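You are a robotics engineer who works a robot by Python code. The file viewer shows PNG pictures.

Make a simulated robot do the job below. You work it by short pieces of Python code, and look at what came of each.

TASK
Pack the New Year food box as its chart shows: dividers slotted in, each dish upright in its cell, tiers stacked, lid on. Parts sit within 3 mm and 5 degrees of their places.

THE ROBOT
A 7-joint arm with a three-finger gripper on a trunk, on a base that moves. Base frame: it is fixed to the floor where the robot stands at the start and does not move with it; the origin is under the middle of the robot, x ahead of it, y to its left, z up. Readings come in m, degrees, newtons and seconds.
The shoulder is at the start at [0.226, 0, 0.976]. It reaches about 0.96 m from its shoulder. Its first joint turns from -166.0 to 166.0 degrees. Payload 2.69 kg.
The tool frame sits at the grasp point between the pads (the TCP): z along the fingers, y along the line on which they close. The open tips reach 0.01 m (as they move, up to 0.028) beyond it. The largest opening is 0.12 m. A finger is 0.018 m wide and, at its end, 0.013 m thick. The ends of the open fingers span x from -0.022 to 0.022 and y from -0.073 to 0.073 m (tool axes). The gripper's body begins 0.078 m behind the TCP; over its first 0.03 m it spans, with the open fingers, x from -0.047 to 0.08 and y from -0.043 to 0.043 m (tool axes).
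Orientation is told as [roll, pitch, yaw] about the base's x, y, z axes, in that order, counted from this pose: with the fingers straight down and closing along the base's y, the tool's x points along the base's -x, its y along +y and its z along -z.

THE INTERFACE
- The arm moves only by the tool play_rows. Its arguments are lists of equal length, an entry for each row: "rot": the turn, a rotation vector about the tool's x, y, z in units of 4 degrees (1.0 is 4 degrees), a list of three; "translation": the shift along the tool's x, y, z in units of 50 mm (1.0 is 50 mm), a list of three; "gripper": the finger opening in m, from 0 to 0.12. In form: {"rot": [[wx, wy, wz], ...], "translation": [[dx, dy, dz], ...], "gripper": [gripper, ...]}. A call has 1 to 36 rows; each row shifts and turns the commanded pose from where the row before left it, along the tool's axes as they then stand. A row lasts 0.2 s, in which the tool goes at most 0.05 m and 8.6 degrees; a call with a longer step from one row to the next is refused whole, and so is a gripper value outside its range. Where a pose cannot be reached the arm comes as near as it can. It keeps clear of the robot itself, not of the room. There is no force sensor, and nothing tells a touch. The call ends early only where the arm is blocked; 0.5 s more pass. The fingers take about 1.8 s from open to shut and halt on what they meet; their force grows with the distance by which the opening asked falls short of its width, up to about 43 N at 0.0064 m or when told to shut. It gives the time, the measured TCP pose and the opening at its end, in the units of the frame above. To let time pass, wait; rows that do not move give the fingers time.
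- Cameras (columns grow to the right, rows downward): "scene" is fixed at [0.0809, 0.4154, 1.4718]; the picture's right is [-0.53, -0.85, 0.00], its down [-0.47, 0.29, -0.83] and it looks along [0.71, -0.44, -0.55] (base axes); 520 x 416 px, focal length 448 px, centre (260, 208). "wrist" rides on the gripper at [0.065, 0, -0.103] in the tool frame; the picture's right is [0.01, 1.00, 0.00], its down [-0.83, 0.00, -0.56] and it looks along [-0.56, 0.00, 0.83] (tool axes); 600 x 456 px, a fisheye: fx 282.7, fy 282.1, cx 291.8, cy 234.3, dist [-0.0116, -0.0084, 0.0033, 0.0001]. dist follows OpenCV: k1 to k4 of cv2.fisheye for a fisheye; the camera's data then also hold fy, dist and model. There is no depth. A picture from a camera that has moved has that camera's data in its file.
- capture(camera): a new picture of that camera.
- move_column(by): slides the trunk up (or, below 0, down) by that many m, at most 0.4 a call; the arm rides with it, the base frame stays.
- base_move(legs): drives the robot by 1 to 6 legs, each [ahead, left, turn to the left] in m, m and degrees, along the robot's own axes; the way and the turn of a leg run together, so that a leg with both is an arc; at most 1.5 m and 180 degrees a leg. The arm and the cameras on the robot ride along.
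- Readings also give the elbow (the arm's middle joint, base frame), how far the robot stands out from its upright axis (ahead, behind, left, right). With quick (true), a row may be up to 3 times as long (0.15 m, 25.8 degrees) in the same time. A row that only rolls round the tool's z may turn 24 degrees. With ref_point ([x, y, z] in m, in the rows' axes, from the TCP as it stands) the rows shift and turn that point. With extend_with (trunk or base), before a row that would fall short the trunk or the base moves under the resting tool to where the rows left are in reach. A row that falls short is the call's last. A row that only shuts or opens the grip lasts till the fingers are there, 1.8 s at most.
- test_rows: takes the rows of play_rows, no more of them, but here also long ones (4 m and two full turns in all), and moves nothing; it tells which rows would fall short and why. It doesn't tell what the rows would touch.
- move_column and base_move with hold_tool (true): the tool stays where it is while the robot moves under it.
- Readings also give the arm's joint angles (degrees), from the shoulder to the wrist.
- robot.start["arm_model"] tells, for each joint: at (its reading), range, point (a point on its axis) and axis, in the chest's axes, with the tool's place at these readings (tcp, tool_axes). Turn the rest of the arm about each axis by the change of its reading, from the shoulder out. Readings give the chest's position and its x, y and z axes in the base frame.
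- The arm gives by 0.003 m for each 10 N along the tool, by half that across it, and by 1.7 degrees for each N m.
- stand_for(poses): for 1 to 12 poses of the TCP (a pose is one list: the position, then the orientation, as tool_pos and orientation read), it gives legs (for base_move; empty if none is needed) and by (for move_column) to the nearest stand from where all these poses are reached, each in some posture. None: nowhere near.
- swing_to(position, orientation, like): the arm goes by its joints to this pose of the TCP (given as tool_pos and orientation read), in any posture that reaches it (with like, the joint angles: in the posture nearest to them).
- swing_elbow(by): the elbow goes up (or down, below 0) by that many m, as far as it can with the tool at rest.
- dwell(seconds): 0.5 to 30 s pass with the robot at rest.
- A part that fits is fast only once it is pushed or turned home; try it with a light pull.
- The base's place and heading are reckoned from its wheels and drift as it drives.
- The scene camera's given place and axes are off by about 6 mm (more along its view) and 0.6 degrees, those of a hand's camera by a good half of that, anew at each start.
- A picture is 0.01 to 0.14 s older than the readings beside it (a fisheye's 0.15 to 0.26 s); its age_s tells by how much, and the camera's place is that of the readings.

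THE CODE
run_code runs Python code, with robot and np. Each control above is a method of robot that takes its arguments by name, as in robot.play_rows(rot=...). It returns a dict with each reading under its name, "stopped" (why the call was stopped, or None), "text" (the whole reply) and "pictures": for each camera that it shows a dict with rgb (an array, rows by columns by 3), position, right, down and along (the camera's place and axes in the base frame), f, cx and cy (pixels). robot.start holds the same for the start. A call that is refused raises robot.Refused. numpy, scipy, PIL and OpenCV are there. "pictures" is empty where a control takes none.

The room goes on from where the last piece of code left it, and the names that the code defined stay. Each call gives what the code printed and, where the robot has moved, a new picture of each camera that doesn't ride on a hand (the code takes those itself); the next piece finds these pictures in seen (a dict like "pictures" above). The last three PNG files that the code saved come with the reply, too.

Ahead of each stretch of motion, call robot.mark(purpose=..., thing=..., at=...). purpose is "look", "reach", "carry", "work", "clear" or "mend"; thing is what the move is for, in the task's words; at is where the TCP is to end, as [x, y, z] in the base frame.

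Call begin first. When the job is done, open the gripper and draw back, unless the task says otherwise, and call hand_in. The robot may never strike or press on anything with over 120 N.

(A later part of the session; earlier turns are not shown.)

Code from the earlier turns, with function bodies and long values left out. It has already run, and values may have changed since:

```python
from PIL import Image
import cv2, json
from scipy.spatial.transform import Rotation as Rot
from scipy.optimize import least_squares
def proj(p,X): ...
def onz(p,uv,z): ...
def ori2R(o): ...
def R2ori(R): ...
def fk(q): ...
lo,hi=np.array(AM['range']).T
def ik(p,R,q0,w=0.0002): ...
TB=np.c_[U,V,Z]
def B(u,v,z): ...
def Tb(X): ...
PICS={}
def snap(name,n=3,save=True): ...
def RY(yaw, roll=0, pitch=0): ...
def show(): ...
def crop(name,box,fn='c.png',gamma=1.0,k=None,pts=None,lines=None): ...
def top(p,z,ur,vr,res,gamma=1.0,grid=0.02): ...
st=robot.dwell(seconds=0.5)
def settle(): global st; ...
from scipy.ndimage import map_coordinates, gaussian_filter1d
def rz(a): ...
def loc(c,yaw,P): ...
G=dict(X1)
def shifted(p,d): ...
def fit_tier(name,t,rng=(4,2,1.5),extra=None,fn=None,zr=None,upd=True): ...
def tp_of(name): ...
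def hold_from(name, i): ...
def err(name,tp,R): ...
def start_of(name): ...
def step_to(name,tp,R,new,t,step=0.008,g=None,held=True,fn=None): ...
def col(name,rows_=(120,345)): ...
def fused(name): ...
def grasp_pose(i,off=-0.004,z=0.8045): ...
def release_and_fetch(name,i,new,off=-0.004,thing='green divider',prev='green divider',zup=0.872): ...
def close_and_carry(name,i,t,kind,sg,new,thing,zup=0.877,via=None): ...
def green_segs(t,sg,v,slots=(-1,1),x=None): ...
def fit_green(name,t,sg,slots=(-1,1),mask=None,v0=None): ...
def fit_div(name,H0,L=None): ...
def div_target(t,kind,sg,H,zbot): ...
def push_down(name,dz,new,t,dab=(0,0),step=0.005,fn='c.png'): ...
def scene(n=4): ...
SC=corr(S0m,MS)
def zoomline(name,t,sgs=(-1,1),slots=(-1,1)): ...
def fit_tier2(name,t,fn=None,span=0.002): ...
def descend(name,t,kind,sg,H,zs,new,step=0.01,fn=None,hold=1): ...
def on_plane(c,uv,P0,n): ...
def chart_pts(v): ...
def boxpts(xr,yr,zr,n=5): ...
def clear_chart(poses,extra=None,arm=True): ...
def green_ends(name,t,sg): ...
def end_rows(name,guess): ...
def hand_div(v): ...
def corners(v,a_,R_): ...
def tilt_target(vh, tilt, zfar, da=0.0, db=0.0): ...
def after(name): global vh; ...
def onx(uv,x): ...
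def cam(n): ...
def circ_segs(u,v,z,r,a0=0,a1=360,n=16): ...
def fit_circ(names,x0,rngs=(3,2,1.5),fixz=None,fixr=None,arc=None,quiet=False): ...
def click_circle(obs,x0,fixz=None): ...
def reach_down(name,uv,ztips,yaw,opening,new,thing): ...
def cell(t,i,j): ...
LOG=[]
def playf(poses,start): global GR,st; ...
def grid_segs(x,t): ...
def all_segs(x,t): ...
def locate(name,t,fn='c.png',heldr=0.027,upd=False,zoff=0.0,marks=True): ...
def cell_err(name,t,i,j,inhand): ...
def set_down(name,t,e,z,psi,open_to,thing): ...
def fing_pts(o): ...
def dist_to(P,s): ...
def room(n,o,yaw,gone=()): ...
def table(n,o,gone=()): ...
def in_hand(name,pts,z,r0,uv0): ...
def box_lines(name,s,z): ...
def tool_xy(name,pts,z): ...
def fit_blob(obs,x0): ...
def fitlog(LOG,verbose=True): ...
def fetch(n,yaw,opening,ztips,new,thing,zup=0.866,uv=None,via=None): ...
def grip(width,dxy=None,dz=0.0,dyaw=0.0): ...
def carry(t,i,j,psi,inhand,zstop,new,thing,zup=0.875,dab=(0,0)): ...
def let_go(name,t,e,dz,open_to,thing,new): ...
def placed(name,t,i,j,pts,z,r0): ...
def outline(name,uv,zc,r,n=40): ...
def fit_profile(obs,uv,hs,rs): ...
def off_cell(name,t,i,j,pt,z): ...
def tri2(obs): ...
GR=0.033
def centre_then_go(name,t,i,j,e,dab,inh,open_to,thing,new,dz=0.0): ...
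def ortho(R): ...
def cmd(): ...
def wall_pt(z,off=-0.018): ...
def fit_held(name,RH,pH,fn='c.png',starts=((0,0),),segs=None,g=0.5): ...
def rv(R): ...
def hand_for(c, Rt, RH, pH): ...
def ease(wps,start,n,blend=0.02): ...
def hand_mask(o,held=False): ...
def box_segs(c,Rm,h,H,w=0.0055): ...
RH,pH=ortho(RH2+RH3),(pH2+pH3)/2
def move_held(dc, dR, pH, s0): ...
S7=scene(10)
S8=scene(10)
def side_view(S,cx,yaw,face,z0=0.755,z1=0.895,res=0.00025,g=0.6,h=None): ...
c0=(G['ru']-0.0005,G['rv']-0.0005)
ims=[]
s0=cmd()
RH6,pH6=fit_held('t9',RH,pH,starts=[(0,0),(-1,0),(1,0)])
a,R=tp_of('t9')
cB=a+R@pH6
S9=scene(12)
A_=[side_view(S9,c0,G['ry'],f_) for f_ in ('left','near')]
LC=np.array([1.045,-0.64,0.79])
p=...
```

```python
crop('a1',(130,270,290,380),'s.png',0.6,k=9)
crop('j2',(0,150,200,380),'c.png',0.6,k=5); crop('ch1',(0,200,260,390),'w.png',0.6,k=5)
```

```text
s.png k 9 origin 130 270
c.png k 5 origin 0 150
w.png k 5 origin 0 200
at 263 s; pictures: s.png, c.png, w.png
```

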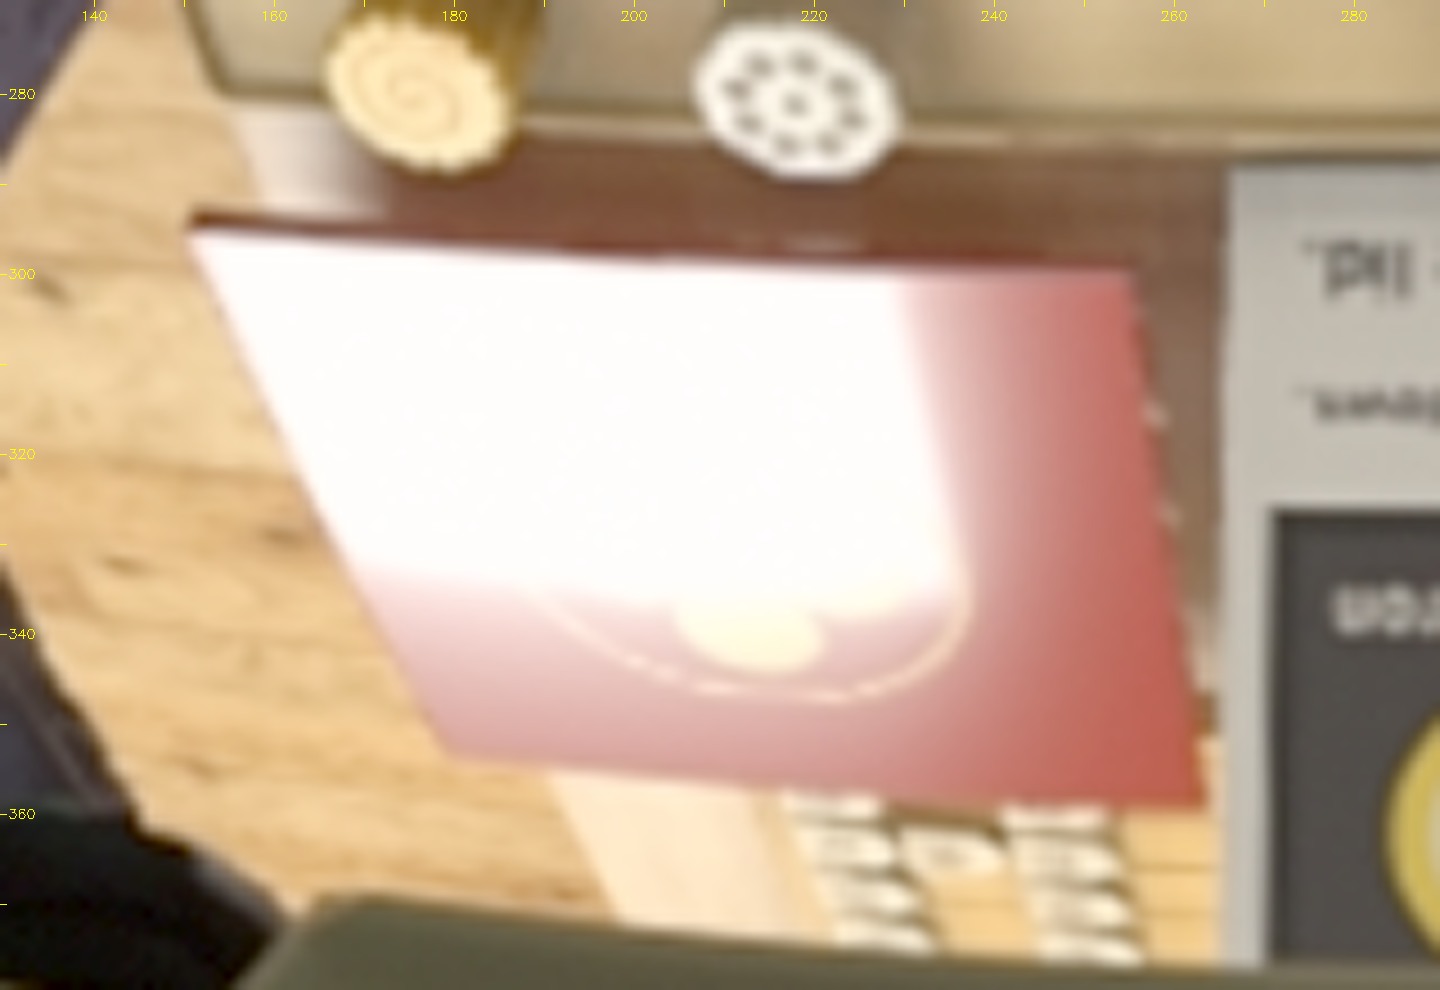

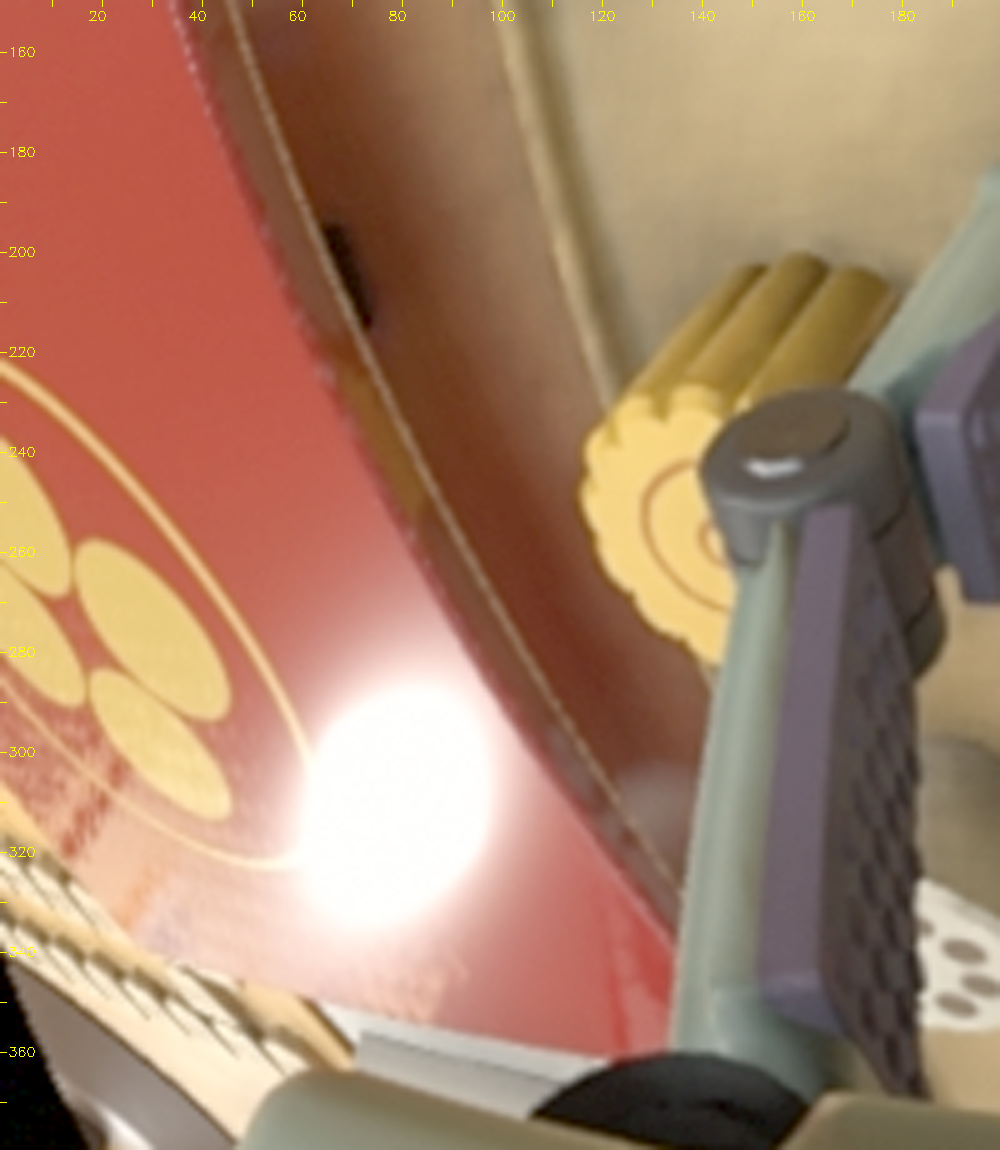

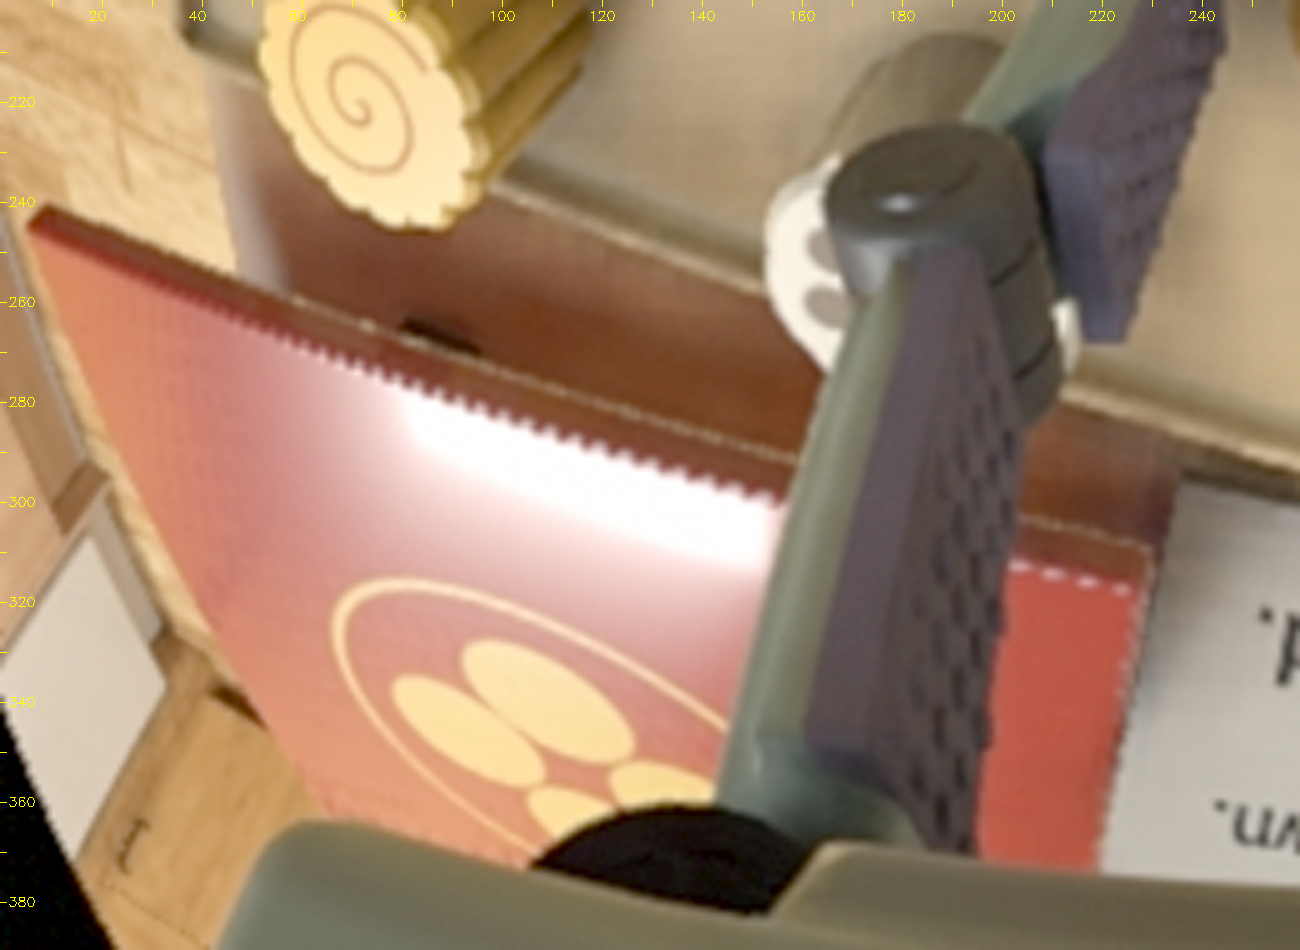

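```python
obs={'NRt':[('om1',(149.3,281)),('ch1',(5.5,244.6))],'NRb':[('om1',(152,274.3)),('ch1',(8.6,240.4))],
     'NLt':[('om1',(467.4,257)),('lo1',(345.5,267)),('ch1',(228,317.6))],'NLb':[('om1',(465,251.3)),('ch1',(230.5,309))]}
for k,o in obs.items(): print(k,tri2(o).round(4))
def lid_pts(x):
    u,v,y,zt,th,h=x; return {k:np.r_[loc((u,v),y,[-h,s*h,0])[:2],z] for k,s,z in (('NRt',-1,zt),('NRb',-1,zt-th),('NLt',1,zt),('NLb',1,zt-th))}
def f(x):
    P=lid_pts(x); return np.r_[np.concatenate([proj(cam(n),np.array([TB@P[k]]))[0]-uv for k,o in obs.items() for n,uv in o]),(x[5]-G['h'])/0.001]
r=least_squares(f,[1.045,-0.64,6,0.795,0.006,0.097],x_scale=[.001,.001,.1,.001,.001,.001]); LID=r.x; print(LID,r.fun.round(1))
print('corners',[loc(LID[:2],LID[2],[i*LID[5],j*LID[5],0])[:2].round(4) for i,j in ((-1,-1),(-1,1),(1,1),(1,-1))])
print('rest',tri2([('j2',(67.6,194.5)),('ch1',(83,263))]).round(4),tri2([('j2',(74,212)),('ch1',(94,268))]).round(4))
print('rest on table',Tb(onz(cam('j2'),[(67.6,194.5),(74,212)],0.760)).round(4),Tb(onz(cam('ch1'),[(83,263),(94,268)],0.760)).round(4))
print('table edge',Tb(onz(cam('ch1'),[(41,215),(47,253)],0.760)).round(4),Tb(onz(cam('lo1'),[(85,195),(91,232)],0.760)).round(4))
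am=robot.start['arm_model']; Pj=np.array(am['point']); print(Pj.round(3),am['range'],am['tcp'])
print('shoulder',Tb(np.array(st['chest axes']).T@Pj[1]+st['chest position']),np.linalg.norm(Pj[3]-Pj[1]),np.linalg.norm(Pj[5]-Pj[3]),np.linalg.norm(np.array(am['tcp'])-Pj[5]))
```

```text
NRt [ 0.9666 -0.7536  0.7935]
NRb [ 0.9648 -0.7526  0.7893]
NLt [ 0.9404 -0.5573  0.7937]
NLb [ 0.9405 -0.5565  0.7878]
[ 1.0506 -0.6423  7.4719  0.7941  0.0055  0.0987] [ 0.2 -0.2 -0.3 -0.6  0.5  0.6  0.5 -0.3  1.1 -0.9 -0.   1.9 -0.1 -1.4 -0.3 -0.6 -1.2  0.6  1.5]
corners [array([ 0.9656, -0.753 ]), array([ 0.9399, -0.5573]), array([ 1.1356, -0.5316]), array([ 1.1612, -0.7273])]
rest [ 0.9869 -0.6881  0.7579] [ 0.9852 -0.675   0.759 ]
rest on table [[ 0.9848 -0.689   0.76  ]
 [ 0.9841 -0.6756  0.76  ]] [[ 0.9838 -0.6863  0.76  ]
 [ 0.9839 -0.6743  0.76  ]]
table edge [[ 0.9508 -0.732   0.76  ]
 [ 0.9939 -0.7329  0.76  ]] [[ 0.95   -0.7335  0.76  ]
 [ 0.982  -0.7332  0.76  ]]
[[ 0.1    0.     0.1  ]
 [ 0.1    0.     0.   ]
 [ 0.062 -0.098  0.024]
 [ 0.002 -0.333  0.101]
 [ 0.101 -0.324  0.168]
 [ 0.306 -0.239  0.272]
 [ 0.306 -0.239  0.202]] [[-164.0, 164.0], [-66.0, 124.0], [-147.0, 147.0], [2.0, 147.0], [-164.0, 164.0], [-115.0, 115.0], [-172.0, 172.0]] [0.3061, -0.2389, 0.0369]
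shoulder [ 0.4557 -0.239   0.9802] 0.36174491012314186 0.3616373459696883 0.23540008496175185
at 263 s; pictures: none, as the robot has not moved
```

```python
def RS(yaw,pair_up=True,pitch=0.0):
    # level hand pointing to the left (+v turned by yaw), closing vertically; pitch>0: fingers point up
    z=np.array([0,1.,0]); y=np.array([0,0,1. if pair_up else -1.]); R=np.c_[np.cross(y,z),y,z]
    return TB@rz(yaw)@Rot.from_rotvec([np.radians(pitch),0,0]).as_matrix()@R
def as_pose(p,R): return [*map(float,p),*map(float,R2ori(R))]
def pick_pt(out,z=0.7905): X=loc(LID[:2],LID[2],[0,-LID[5]-out,0]); X[2]=z; return TB@X
def put_pt(out,z=0.879): X=loc((G['bu'],G['bv']),G['by'],[0,-G['h']-out,0]); X[2]=z; return TB@X
for up in (True,False):
    ps=[as_pose(pick_pt(0.006),RS(LID[2],up)),as_pose(pick_pt(0.07,0.80),RS(LID[2],up)),as_pose(put_pt(0.006),RS(G['by'],up)),as_pose(put_pt(0.09,0.9),RS(G['by'],up))]
    print(robot.stand_for(poses=ps)['text'])
print(robot.start['text'][:3000])
im=robot.start['pictures']['scene']['rgb']; Image.fromarray(im).resize((1300,1040),Image.BICUBIC).save('s.png')
Image.fromarray(np.vstack([np.hstack([(255*(PICS[n]['rgb']/255.)**0.7).astype(np.uint8) for n in r_]) for r_ in (('a1','t9','be1'),('ke1','be3','fi3'))])).save('w.png')
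```

```text
legs: [[0.15, -0.675, 0.0]]
by: 0.0
legs: [[0.15, -0.675, 0.0]]
by: 0.0
time: 0.0
tool_pos: [0.4319, -0.2386, 1.013]
orientation: [0.0, 0.0, -0.1]
opening: 0.1198
joint angles: [110.9, 102.7, -50.0, 120.9, 124.3, -115.2, 22.4]
elbow: [0.1298, -0.3311, 1.0781]
trunk travel left (down, up): [-0.553, 0.06]
robot x, y, heading: [0.0034, 0.0008, -0.1]
stands out: [0.48, 0.306, 0.306, 0.407]
chest position: [0.1256, 0.0, 0.9758]
chest axes: [[1.0, 0.0, 0.0], [0.0, 1.0, 0.0], [0.0, 0.0, 1.0]]
at 263 s; pictures: scene, s.png, w.png
```

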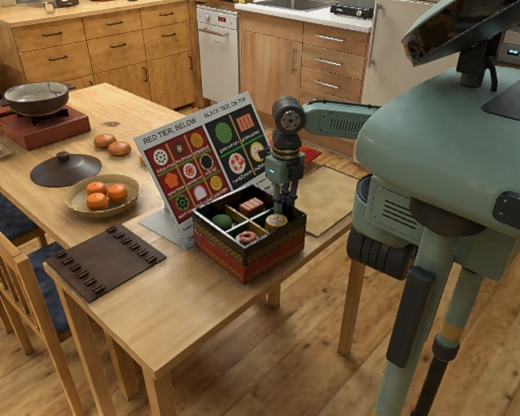

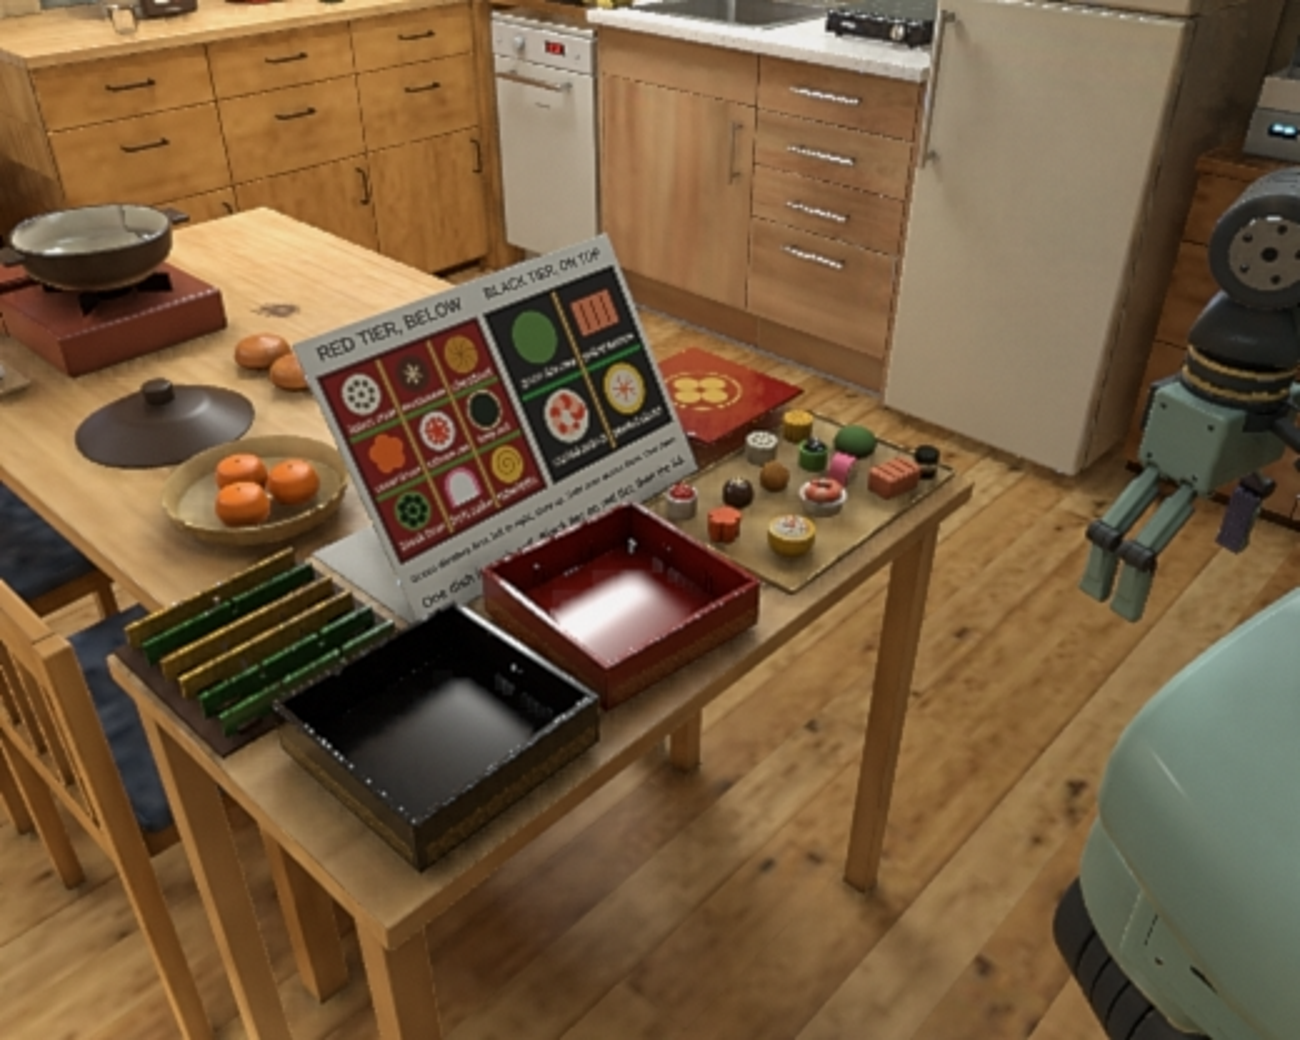

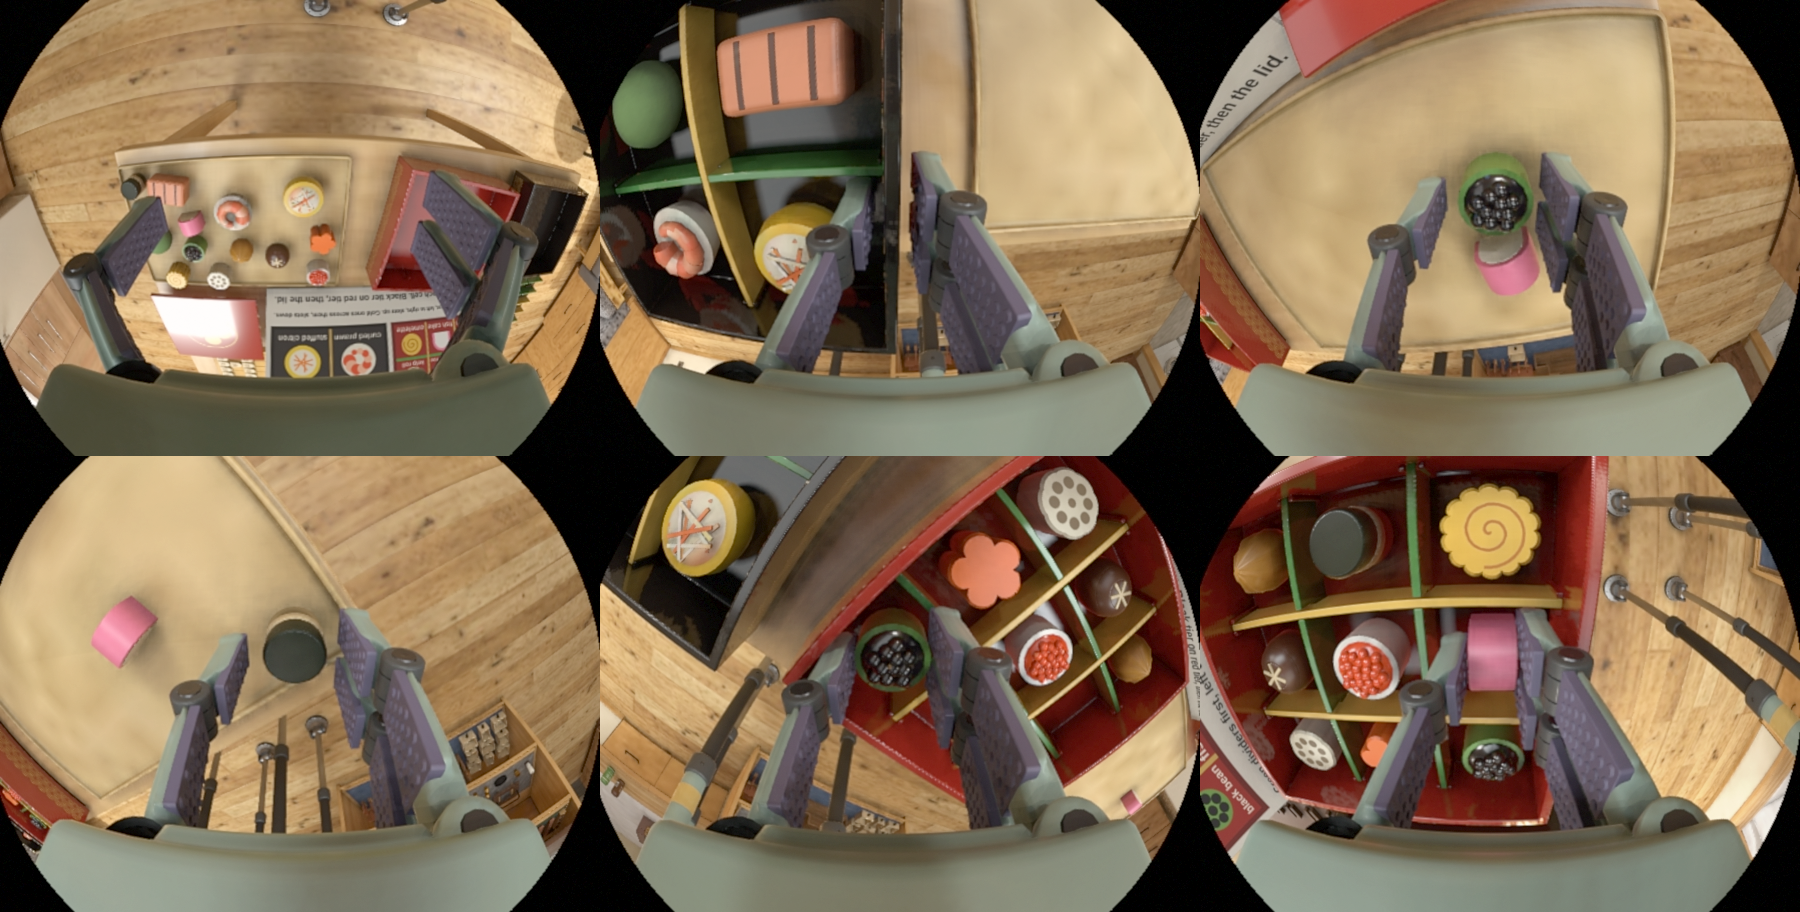

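```python
print('fridge, cabinets, table leg',Tb(onz(SC,np.array([(885,402),(1072,475),(1135,468),(1295,530),(640,303),(862,890),(440,272)])/2.5,0.0)).round(2))
def floor(n):
    c=cam(n); im=top(c,0.0,(-1.4,2.0),(-2.8,0.6),0.006,0.7,grid=0.2); return im
ims=[floor(n) for n in ('ke1','t9','a1','j1','fi3','t5')]
Image.fromarray(np.vstack([np.hstack(ims[:3]),np.hstack(ims[3:])])).save('w.png')
print(robot.start['text'][-1200:] if False else '', st['text'])
```

```text
fridge, cabinets, table leg [[ 1.62 -2.12  0.  ]
 [ 1.06 -2.12  0.  ]
 [ 0.96 -2.26  0.  ]
 [ 0.57 -2.25  0.  ]
 [ 2.6  -2.15  0.  ]
 [ 0.72 -0.7   0.  ]
 [ 3.29 -1.86 -0.  ]]
 time: 263.0
tool_pos: [0.8448, -0.1258, 0.8607]
orientation: [-1.5, 0.1, -169.7]
opening: 0.0167
joint angles: [84.8, 96.7, -72.7, 130.9, 107.4, -97.3, -126.5]
elbow: [0.6582, -0.437, 1.034]
trunk travel left (down, up): [-0.558, 0.055]
robot x, y, heading: [0.2835, -0.1714, 15.3]
stands out: [0.64, 0.306, 0.306, 0.422]
chest position: [0.4056, -0.1393, 0.9802]
chest axes: [[0.9645, 0.264, 0.0], [-0.264, 0.9645, 0.0], [0.0, 0.0, 1.0]]
at 263 s; pictures: w.png
```

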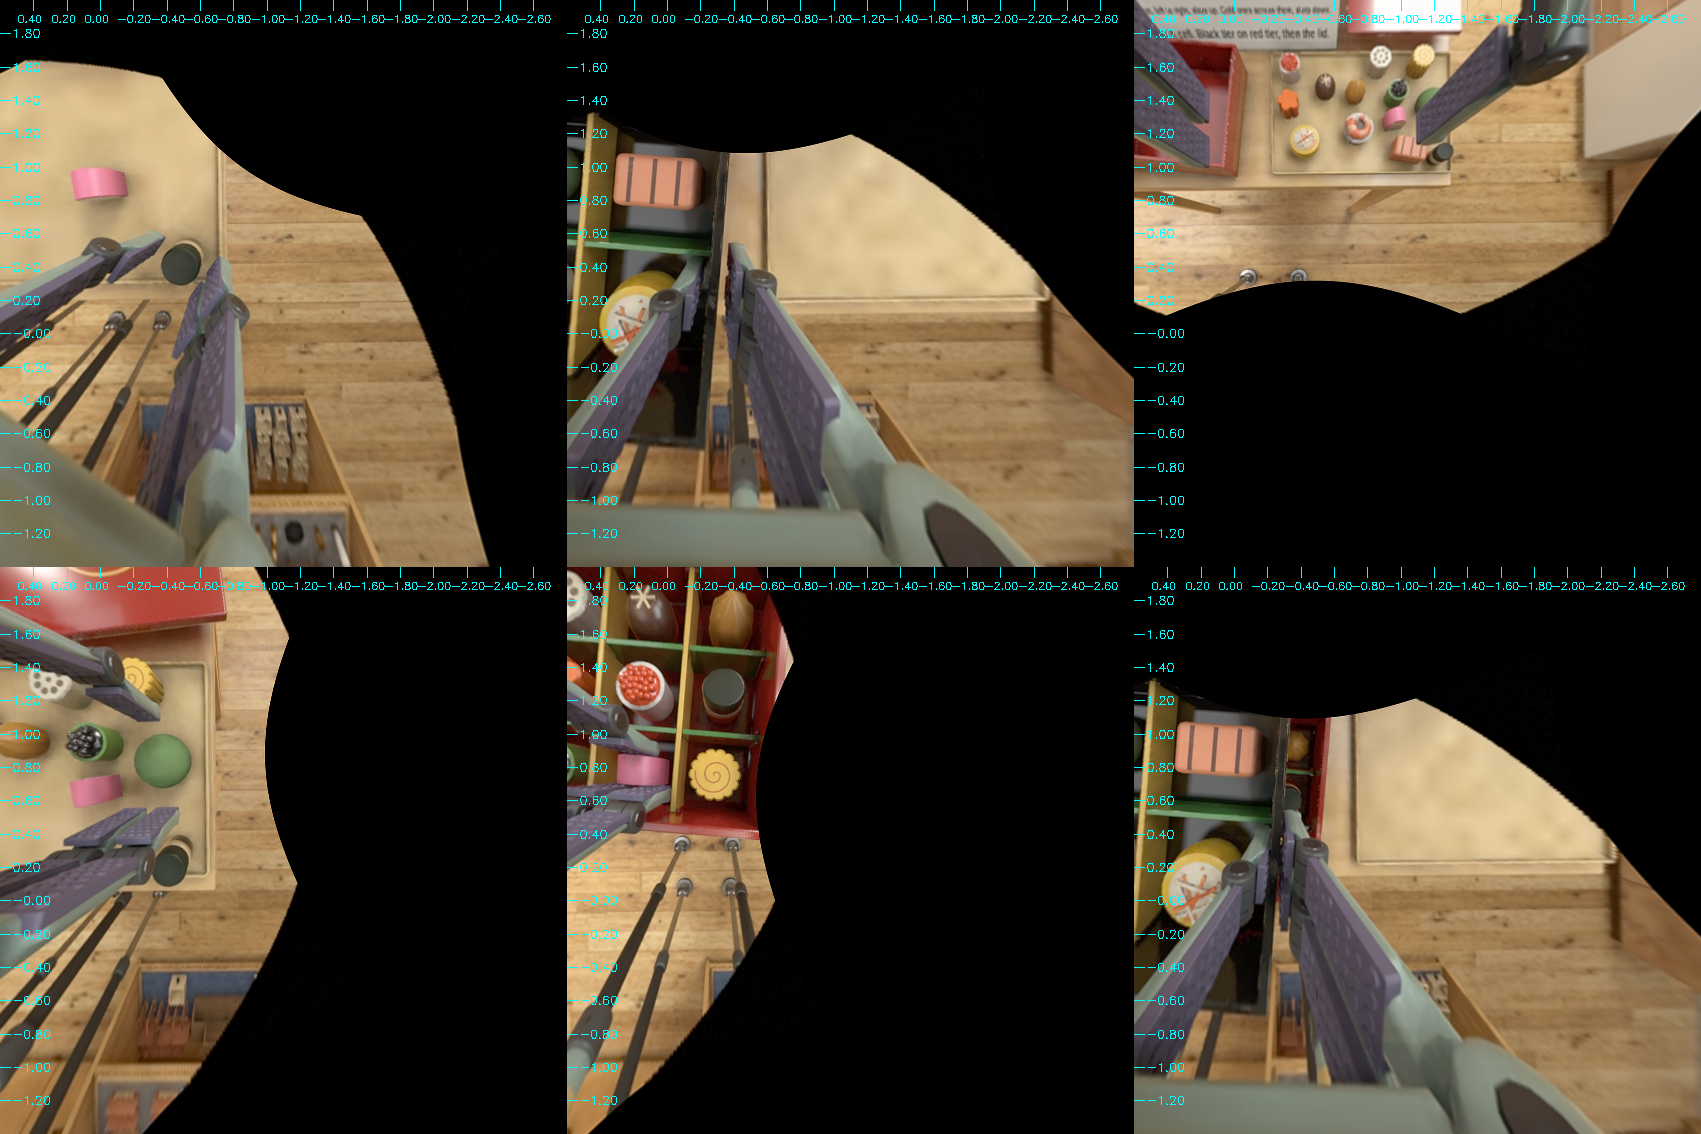

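```python
LIM=np.array(am['range'])
def sim(stand,wps,q,cz=0.98,verbose=False):
    u,v,hd=stand; A=TB@rz(hd); cp=B(u,v,0)+A@[0.1256,0,cz]; out=[]
    for p,R in wps:
        q,e_=ik(A.T@(p-cp),A.T@R,q); J=Tb(fk(q)[2]@A.T+cp); out.append((q.copy(),e_,J[3],J[5]))
        if verbose: print(Tb(p).round(3),q.round(0),'%.4f'%e_,'elbow',J[3].round(2),'wrist',J[5].round(2))
    return out
def interp(wps,n=6):
    out=[]
    for (p0,Ra),(p1,Rb) in zip(wps[:-1],wps[1:]):
        w=Rot.from_matrix(Ra.T@Rb).as_rotvec()
        out+=[(p0+(p1-p0)*s,Ra@Rot.from_rotvec(w*s).as_matrix()) for s in np.arange(1,n+1)/n]
    return out
b0=Tb(np.array([0.2835,-0.1714,0])); print(b0)
pc,Rc=cmd()
for du,dv in [(0.1,-0.6),(0.1,-0.68),(0.15,-0.675),(0.1,-0.75),(0.15,-0.6),(0.15,-0.75)]:
    stand=(b0[0]+du,b0[1]+dv,0.3); sh=B(du,dv,0.07)
    W=[(pc+sh,Rc),(pick_pt(0.075,0.80),RS(LID[2],False)),(pick_pt(0.006),RS(LID[2],False)),(pick_pt(0.04,0.83),RS(LID[2],False)),(B(0.83,-0.72,0.90),RS(0,False)),(put_pt(0.03,0.90),RS(G['by'],False)),(put_pt(0.03),RS(G['by'],False))]
    o=sim(stand,interp(W),np.array(st['joint angles']))
    Q=np.array([x[0] for x in o]); print((du,dv),'err %.4f'%max(x[1] for x in o),'margin',np.minimum(Q-LIM[:,0],LIM[:,1]-Q).min(0).round(0),'elbow z',min(x[2][2] for x in o).round(2))
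stand=(b0[0]+0.15,b0[1]-0.675,0.3); W[0]=(pc+B(0.15,-0.675,0.07),Rc); o=sim(stand,interp(W,3),np.array(st['joint angles']),verbose=True)
```

```text
[ 0.2295 -0.2389  0.    ]
(0.1, -0.6) err 0.0204 margin [64. 31. 50.  0. 26. 17.  0.] elbow z 0.65
(0.1, -0.68) err 0.0002 margin [75. 30. 51.  1. 29. 18.  3.] elbow z 0.67
(0.15, -0.675) err 0.1610 margin [67. 30. 45.  0. 32. 18.  6.] elbow z 0.64
(0.1, -0.75) err 0.0002 margin [85. 30. 52.  3. 32. 19.  4.] elbow z 0.68
(0.15, -0.6) err 0.2020 margin [52. 31. 34.  0. 28. 17.  4.] elbow z 0.62
(0.15, -0.75) err 0.1225 margin [84. 30. 46.  0. 35. 19.  8.] elbow z 0.65
[ 0.98  -0.949  0.888] [  79.   84.  -69.  119.  120.  -91. -134.] 0.0001 elbow [ 0.71 -1.26  0.96] wrist [ 0.99 -1.07  1.09]
[ 1.026 -0.882  0.844] [  74.   64.  -74.  110.  123.  -82. -146.] 0.0001 elbow [ 0.73 -1.22  0.83] wrist [ 1.04 -1.09  0.96]
[ 1.073 -0.814  0.8  ] [  63.   45.  -73.   93.  132.  -80. -165.] 0.0001 elbow [ 0.76 -1.13  0.73] wrist [ 1.1  -1.05  0.8 ]
[ 1.07  -0.792  0.797] [  62.   44.  -74.   95.  131.  -78. -165.] 0.0000 elbow [ 0.76 -1.12  0.73] wrist [ 1.1  -1.03  0.8 ]
[ 1.067 -0.769  0.794] [  60.   43.  -74.   96.  129.  -75. -164.] 0.0000 elbow [ 0.76 -1.12  0.73] wrist [ 1.1  -1.    0.79]
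[ 1.064 -0.746  0.79 ] [  59.   43.  -75.   97.  128.  -73. -164.] 0.0000 elbow [ 0.76 -1.11  0.72] wrist [ 1.09 -0.98  0.79]
[ 1.066 -0.757  0.804] [  59.   44.  -74.   98.  129.  -74. -163.] 0.0000 elbow [ 0.77 -1.12  0.73] wrist [ 1.1  -0.99  0.8 ]
[ 1.067 -0.769  0.817] [  60.   45.  -73.   98.  130.  -74. -162.] 0.0000 elbow [ 0.77 -1.12  0.73] wrist [ 1.1  -1.    0.82]
[ 1.069 -0.78   0.83 ] [  60.   46.  -72.   98.  131.  -75. -161.] 0.0000 elbow [ 0.77 -1.13  0.74] wrist [ 1.1  -1.01  0.83]
[ 0.989 -0.76   0.853] [  74.   42.  -81.  118.  125.  -68. -151.] 0.0001 elbow [ 0.71 -1.14  0.71] wrist [ 1.01 -0.99  0.85]
[ 0.91  -0.74   0.877] [  88.   41.  -92.  136.  120.  -61. -143.] 0.0001 elbow [ 0.65 -1.14  0.71] wrist [ 0.92 -0.98  0.88]
[ 0.83 -0.72  0.9 ] [  97.   41. -101.  147.  120.  -59. -140.] 0.1183 elbow [ 0.61 -1.15  0.7 ] wrist [ 0.86 -0.95  0.89]
[ 0.819 -0.605  0.9  ] [  73.   34. -102.  147.   92.  -47. -125.] 0.1538 elbow [ 0.69 -1.09  0.68] wrist [ 0.85 -0.84  0.89]
[ 0.808 -0.49   0.9  ] [  42.   15.  -90.  146.   46.  -55. -103.] 0.0005 elbow [ 0.7  -0.95  0.63] wrist [ 0.8  -0.72  0.9 ]
[ 0.797 -0.374  0.9  ] [  63.  -23. -116.  132.   30.  -66. -126.] 0.0002 elbow [ 0.56 -0.76  0.65] wrist [ 0.78 -0.61  0.9 ]
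[ 0.797 -0.374  0.893] [  62.  -21. -115.  131.   31.  -65. -126.] 0.0000 elbow [ 0.56 -0.77  0.65] wrist [ 0.78 -0.61  0.89]
[ 0.797 -0.374  0.886] [  61.  -20. -115.  131.   32.  -64. -126.] 0.0000 elbow [ 0.57 -0.78  0.65] wrist [ 0.78 -0.61  0.89]
[ 0.797 -0.374  0.879] [  60.  -18. -114.  131.   33.  -62. -126.] 0.0000 elbow [ 0.57 -0.79  0.64] wrist [ 0.78 -0.61  0.88]
at 263 s; pictures: none, as the robot has not moved
```

```python
def ike(p,R,q0,ez):
    q0=np.clip(q0,lo+.5,hi-.5)
    def f(q):
        a,B_,J=fk(q); return np.r_[(a-p)*10,Rot.from_matrix(B_@R.T).as_rotvec(),0.00002*(q-q0),0.05*(J[3][2]-ez)]
    r=least_squares(f,q0,bounds=(lo,hi)); return r.x,np.linalg.norm(r.fun[:6])
def sim(stand,wps,q,cz=0.98,verbose=False,ez=-0.02):
    u,v,hd=stand; A=TB@rz(hd); cp=B(u,v,0)+A@[0.1256,0,cz]; out=[]
    for p,R in wps:
        q,e_=ike(A.T@(p-cp),A.T@R,q,ez); J=Tb(fk(q)[2]@A.T+cp); out.append((q.copy(),e_,J[3],J[5]))
        if verbose: print(Tb(p).round(3),q.round(0),'%.4f'%e_,'elbow',J[3].round(2),'wrist',J[5].round(2))
    return out
def Wfor(du,dv): return [(pc+B(du,dv,0.07),RY(100)),(B(1.0,-0.88,0.86),TB@Rot.from_rotvec([0.8,0,0]).as_matrix()@ori2R([0,0,30])),(pick_pt(0.075,0.80),RS(LID[2])),(pick_pt(0.006),RS(LID[2])),(pick_pt(0.04,0.83),RS(LID[2])),(B(0.83,-0.72,0.90),RS(0)),(put_pt(0.03,0.90),RS(G['by'])),(put_pt(0.03),RS(G['by']))]
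for du,dv in [(0.05,-0.6),(0.05,-0.7),(0.1,-0.5),(0.1,-0.55),(0.1,-0.6),(0.1,-0.68),(0.12,-0.55),(0.12,-0.62),(0.15,-0.5)]:
    o=sim((b0[0]+du,b0[1]+dv,0.3),interp(Wfor(du,dv),4),np.array(st['joint angles'])+[0,0,0,0,0,0,75])
    Q=np.array([x[0] for x in o]); print((du,dv),'err %.4f'%max(x[1] for x in o),'margin',np.minimum(Q-LIM[:,0],LIM[:,1]-Q).min(0).round(0),'elbow z',min(x[2][2] for x in o).round(2))
o=sim((b0[0]+0.1,b0[1]-0.62,0.3),interp(Wfor(0.1,-0.62),2),np.array(st['joint angles'])+[0,0,0,0,0,0,75],verbose=True)
```

```text
(0.05, -0.6) err 0.0001 margin [ 76.  36.  40.   7.   0.   0. 134.] elbow z 0.86
(0.05, -0.7) err 0.0001 margin [ 91.  36.  42.  10.   0.   1. 129.] elbow z 0.85
(0.1, -0.5) err 0.0783 margin [ 58.  35.  35.   0.   0.   0. 136.] elbow z 0.86
(0.1, -0.55) err 0.0422 margin [ 62.  35.  37.   0.   0.   0. 125.] elbow z 0.86
(0.1, -0.6) err 0.0201 margin [ 68.  35.  39.   0.   0.   0. 141.] elbow z 0.85
(0.1, -0.68) err 0.0001 margin [ 82.  36.  41.   1.   0.   1. 143.] elbow z 0.85
(0.12, -0.55) err 0.1163 margin [ 59.  34.  36.   0.   0.   0. 108.] elbow z 0.86
(0.12, -0.62) err 0.0744 margin [ 69.  35.  39.   0.   0.   0. 142.] elbow z 0.85
(0.15, -0.5) err 0.2589 margin [ 49.  31.  28.   0.   0.   0. 121.] elbow z 0.85
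[ 0.941 -0.92   0.896] [  73.   85.  -66.  112.  117. -104.  -20.] 0.0000 elbow [ 0.7  -1.19  0.96] wrist [ 0.97 -1.01  1.11]
[ 1.   -0.88  0.86] [ 76.  86. -80. 107. 128. -77.  -1.] 0.0000 elbow [ 0.68 -1.2   0.96] wrist [ 1.   -1.05  1.02]
[ 1.037 -0.847  0.83 ] [ 68.  87. -96.  92. 155. -72. -12.] 0.0000 elbow [ 0.72 -1.18  0.96] wrist [ 1.06 -1.06  0.92]
[ 1.073 -0.814  0.8  ] [ 60.  71. -94.  77. 164. -78.  -8.] 0.0001 elbow [ 0.76 -1.13  0.86] wrist [ 1.1  -1.05  0.8 ]
[ 1.069 -0.78   0.795] [ 59.  71. -95.  80. 164. -74.  -9.] 0.0001 elbow [ 0.76 -1.13  0.86] wrist [ 1.1  -1.01  0.8 ]
[ 1.064 -0.746  0.79 ] [ 57.  70. -96.  83. 164. -69.  -9.] 0.0001 elbow [ 0.77 -1.12  0.85] wrist [ 1.09 -0.98  0.79]
[ 1.066 -0.763  0.81 ] [ 58.  71. -95.  83. 164. -71.  -7.] 0.0001 elbow [ 0.76 -1.13  0.86] wrist [ 1.1  -1.    0.81]
[ 1.069 -0.78   0.83 ] [ 60.  72. -93.  83. 164. -73.  -5.] 0.0001 elbow [ 0.76 -1.13  0.87] wrist [ 1.1  -1.01  0.83]
[ 0.949 -0.75   0.865] [ 77.  75. -99. 115. 164. -54.  -2.] 0.0001 elbow [ 0.67 -1.19  0.88] wrist [ 0.96 -0.98  0.87]
[ 0.83 -0.72  0.9 ] [  93.   80. -103.  142.  164.  -39.   -0.] 0.0000 elbow [ 0.58 -1.21  0.91] wrist [ 0.83 -0.96  0.9 ]
[ 0.814 -0.547  0.9  ] [  60.   77. -104.  147.   53.   -3.  108.] 0.0007 elbow [ 0.76 -1.14  0.89] wrist [ 0.8  -0.78  0.9 ]
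[ 0.797 -0.374  0.9  ] [ 22.  76. -99. 135.  -9. -29. 172.] 0.0001 elbow [ 0.89 -0.95  0.89] wrist [ 0.78 -0.61  0.9 ]
[ 0.797 -0.374  0.89 ] [  22.   74. -100.  134.  -11.  -28.  172.] 0.0001 elbow [ 0.89 -0.95  0.88] wrist [ 0.78 -0.61  0.89]
[ 0.797 -0.374  0.879] [  22.   73. -101.  134.  -13.  -28.  172.] 0.0001 elbow [ 0.89 -0.95  0.87] wrist [ 0.78 -0.61  0.88]
at 263 s; pictures: none, as the robot has not moved
```

```python
s0=cmd(); p,R=s0
robot.mark(purpose='clear',thing='black tier',at=(p+[0,0,0.068]).tolist())
up=-R[:,2]; up=np.array([0,0,1.0])
playf([(p+up*z,R,GR) for z in (0.008,0.022,0.04,0.056,0.068)],s0); snap('t10',n=2,save=False)
robot.mark(purpose='reach',thing='lid',at=pick_pt(0.006).tolist())
st=robot.base_move(legs=[[0.10,-0.53,0.0]]); show(); print(st['text'])
LOG[:]=[dict(T=np.eye(4),obs=[(np.array(st['tool_pos']),ori2R(st['orientation']))])]
snap('u0',n=2); SL=scene(8); crop(SL,(180,110,360,295),'s.png',0.8,k=6)
```

```text
t 264.6 uvz [ 0.7832 -0.3411  0.9296] ori [ -1.5   0.1 175.3] open 0.0167 q [85.7, 105.3, -65.9, 125.8, 117.7, -98.4, -129.2] chest z 0.9802 stopped None
t 269.2 uvz [ 0.8802 -0.8709  0.9298] ori [ -1.5   0.1 174.8] open 0.0167 q [85.6, 105.3, -65.9, 125.7, 117.7, -98.4, -129.3] chest z 0.9805 stopped None
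time: 269.2
tool_pos: [1.0756, -0.6134, 0.9298]
orientation: [-1.5, 0.1, -170.2]
opening: 0.0167
joint angles: [85.6, 105.3, -65.9, 125.7, 117.7, -98.4, -129.3]
elbow: [0.8744, -0.9102, 1.09]
trunk travel left (down, up): [-0.558, 0.055]
robot x, y, heading: [0.5115, -0.6519, 14.8]
stands out: [0.641, 0.306, 0.306, 0.414]
chest position: [0.6361, -0.6218, 0.9805]
chest axes: [[0.967, 0.2548, -0.0003], [-0.2548, 0.967, -0.0001], [0.0003, 0.0002, 1.0]]
s.png k 6 origin 180 110
at 269 s; pictures: scene, w.png, s.png
```

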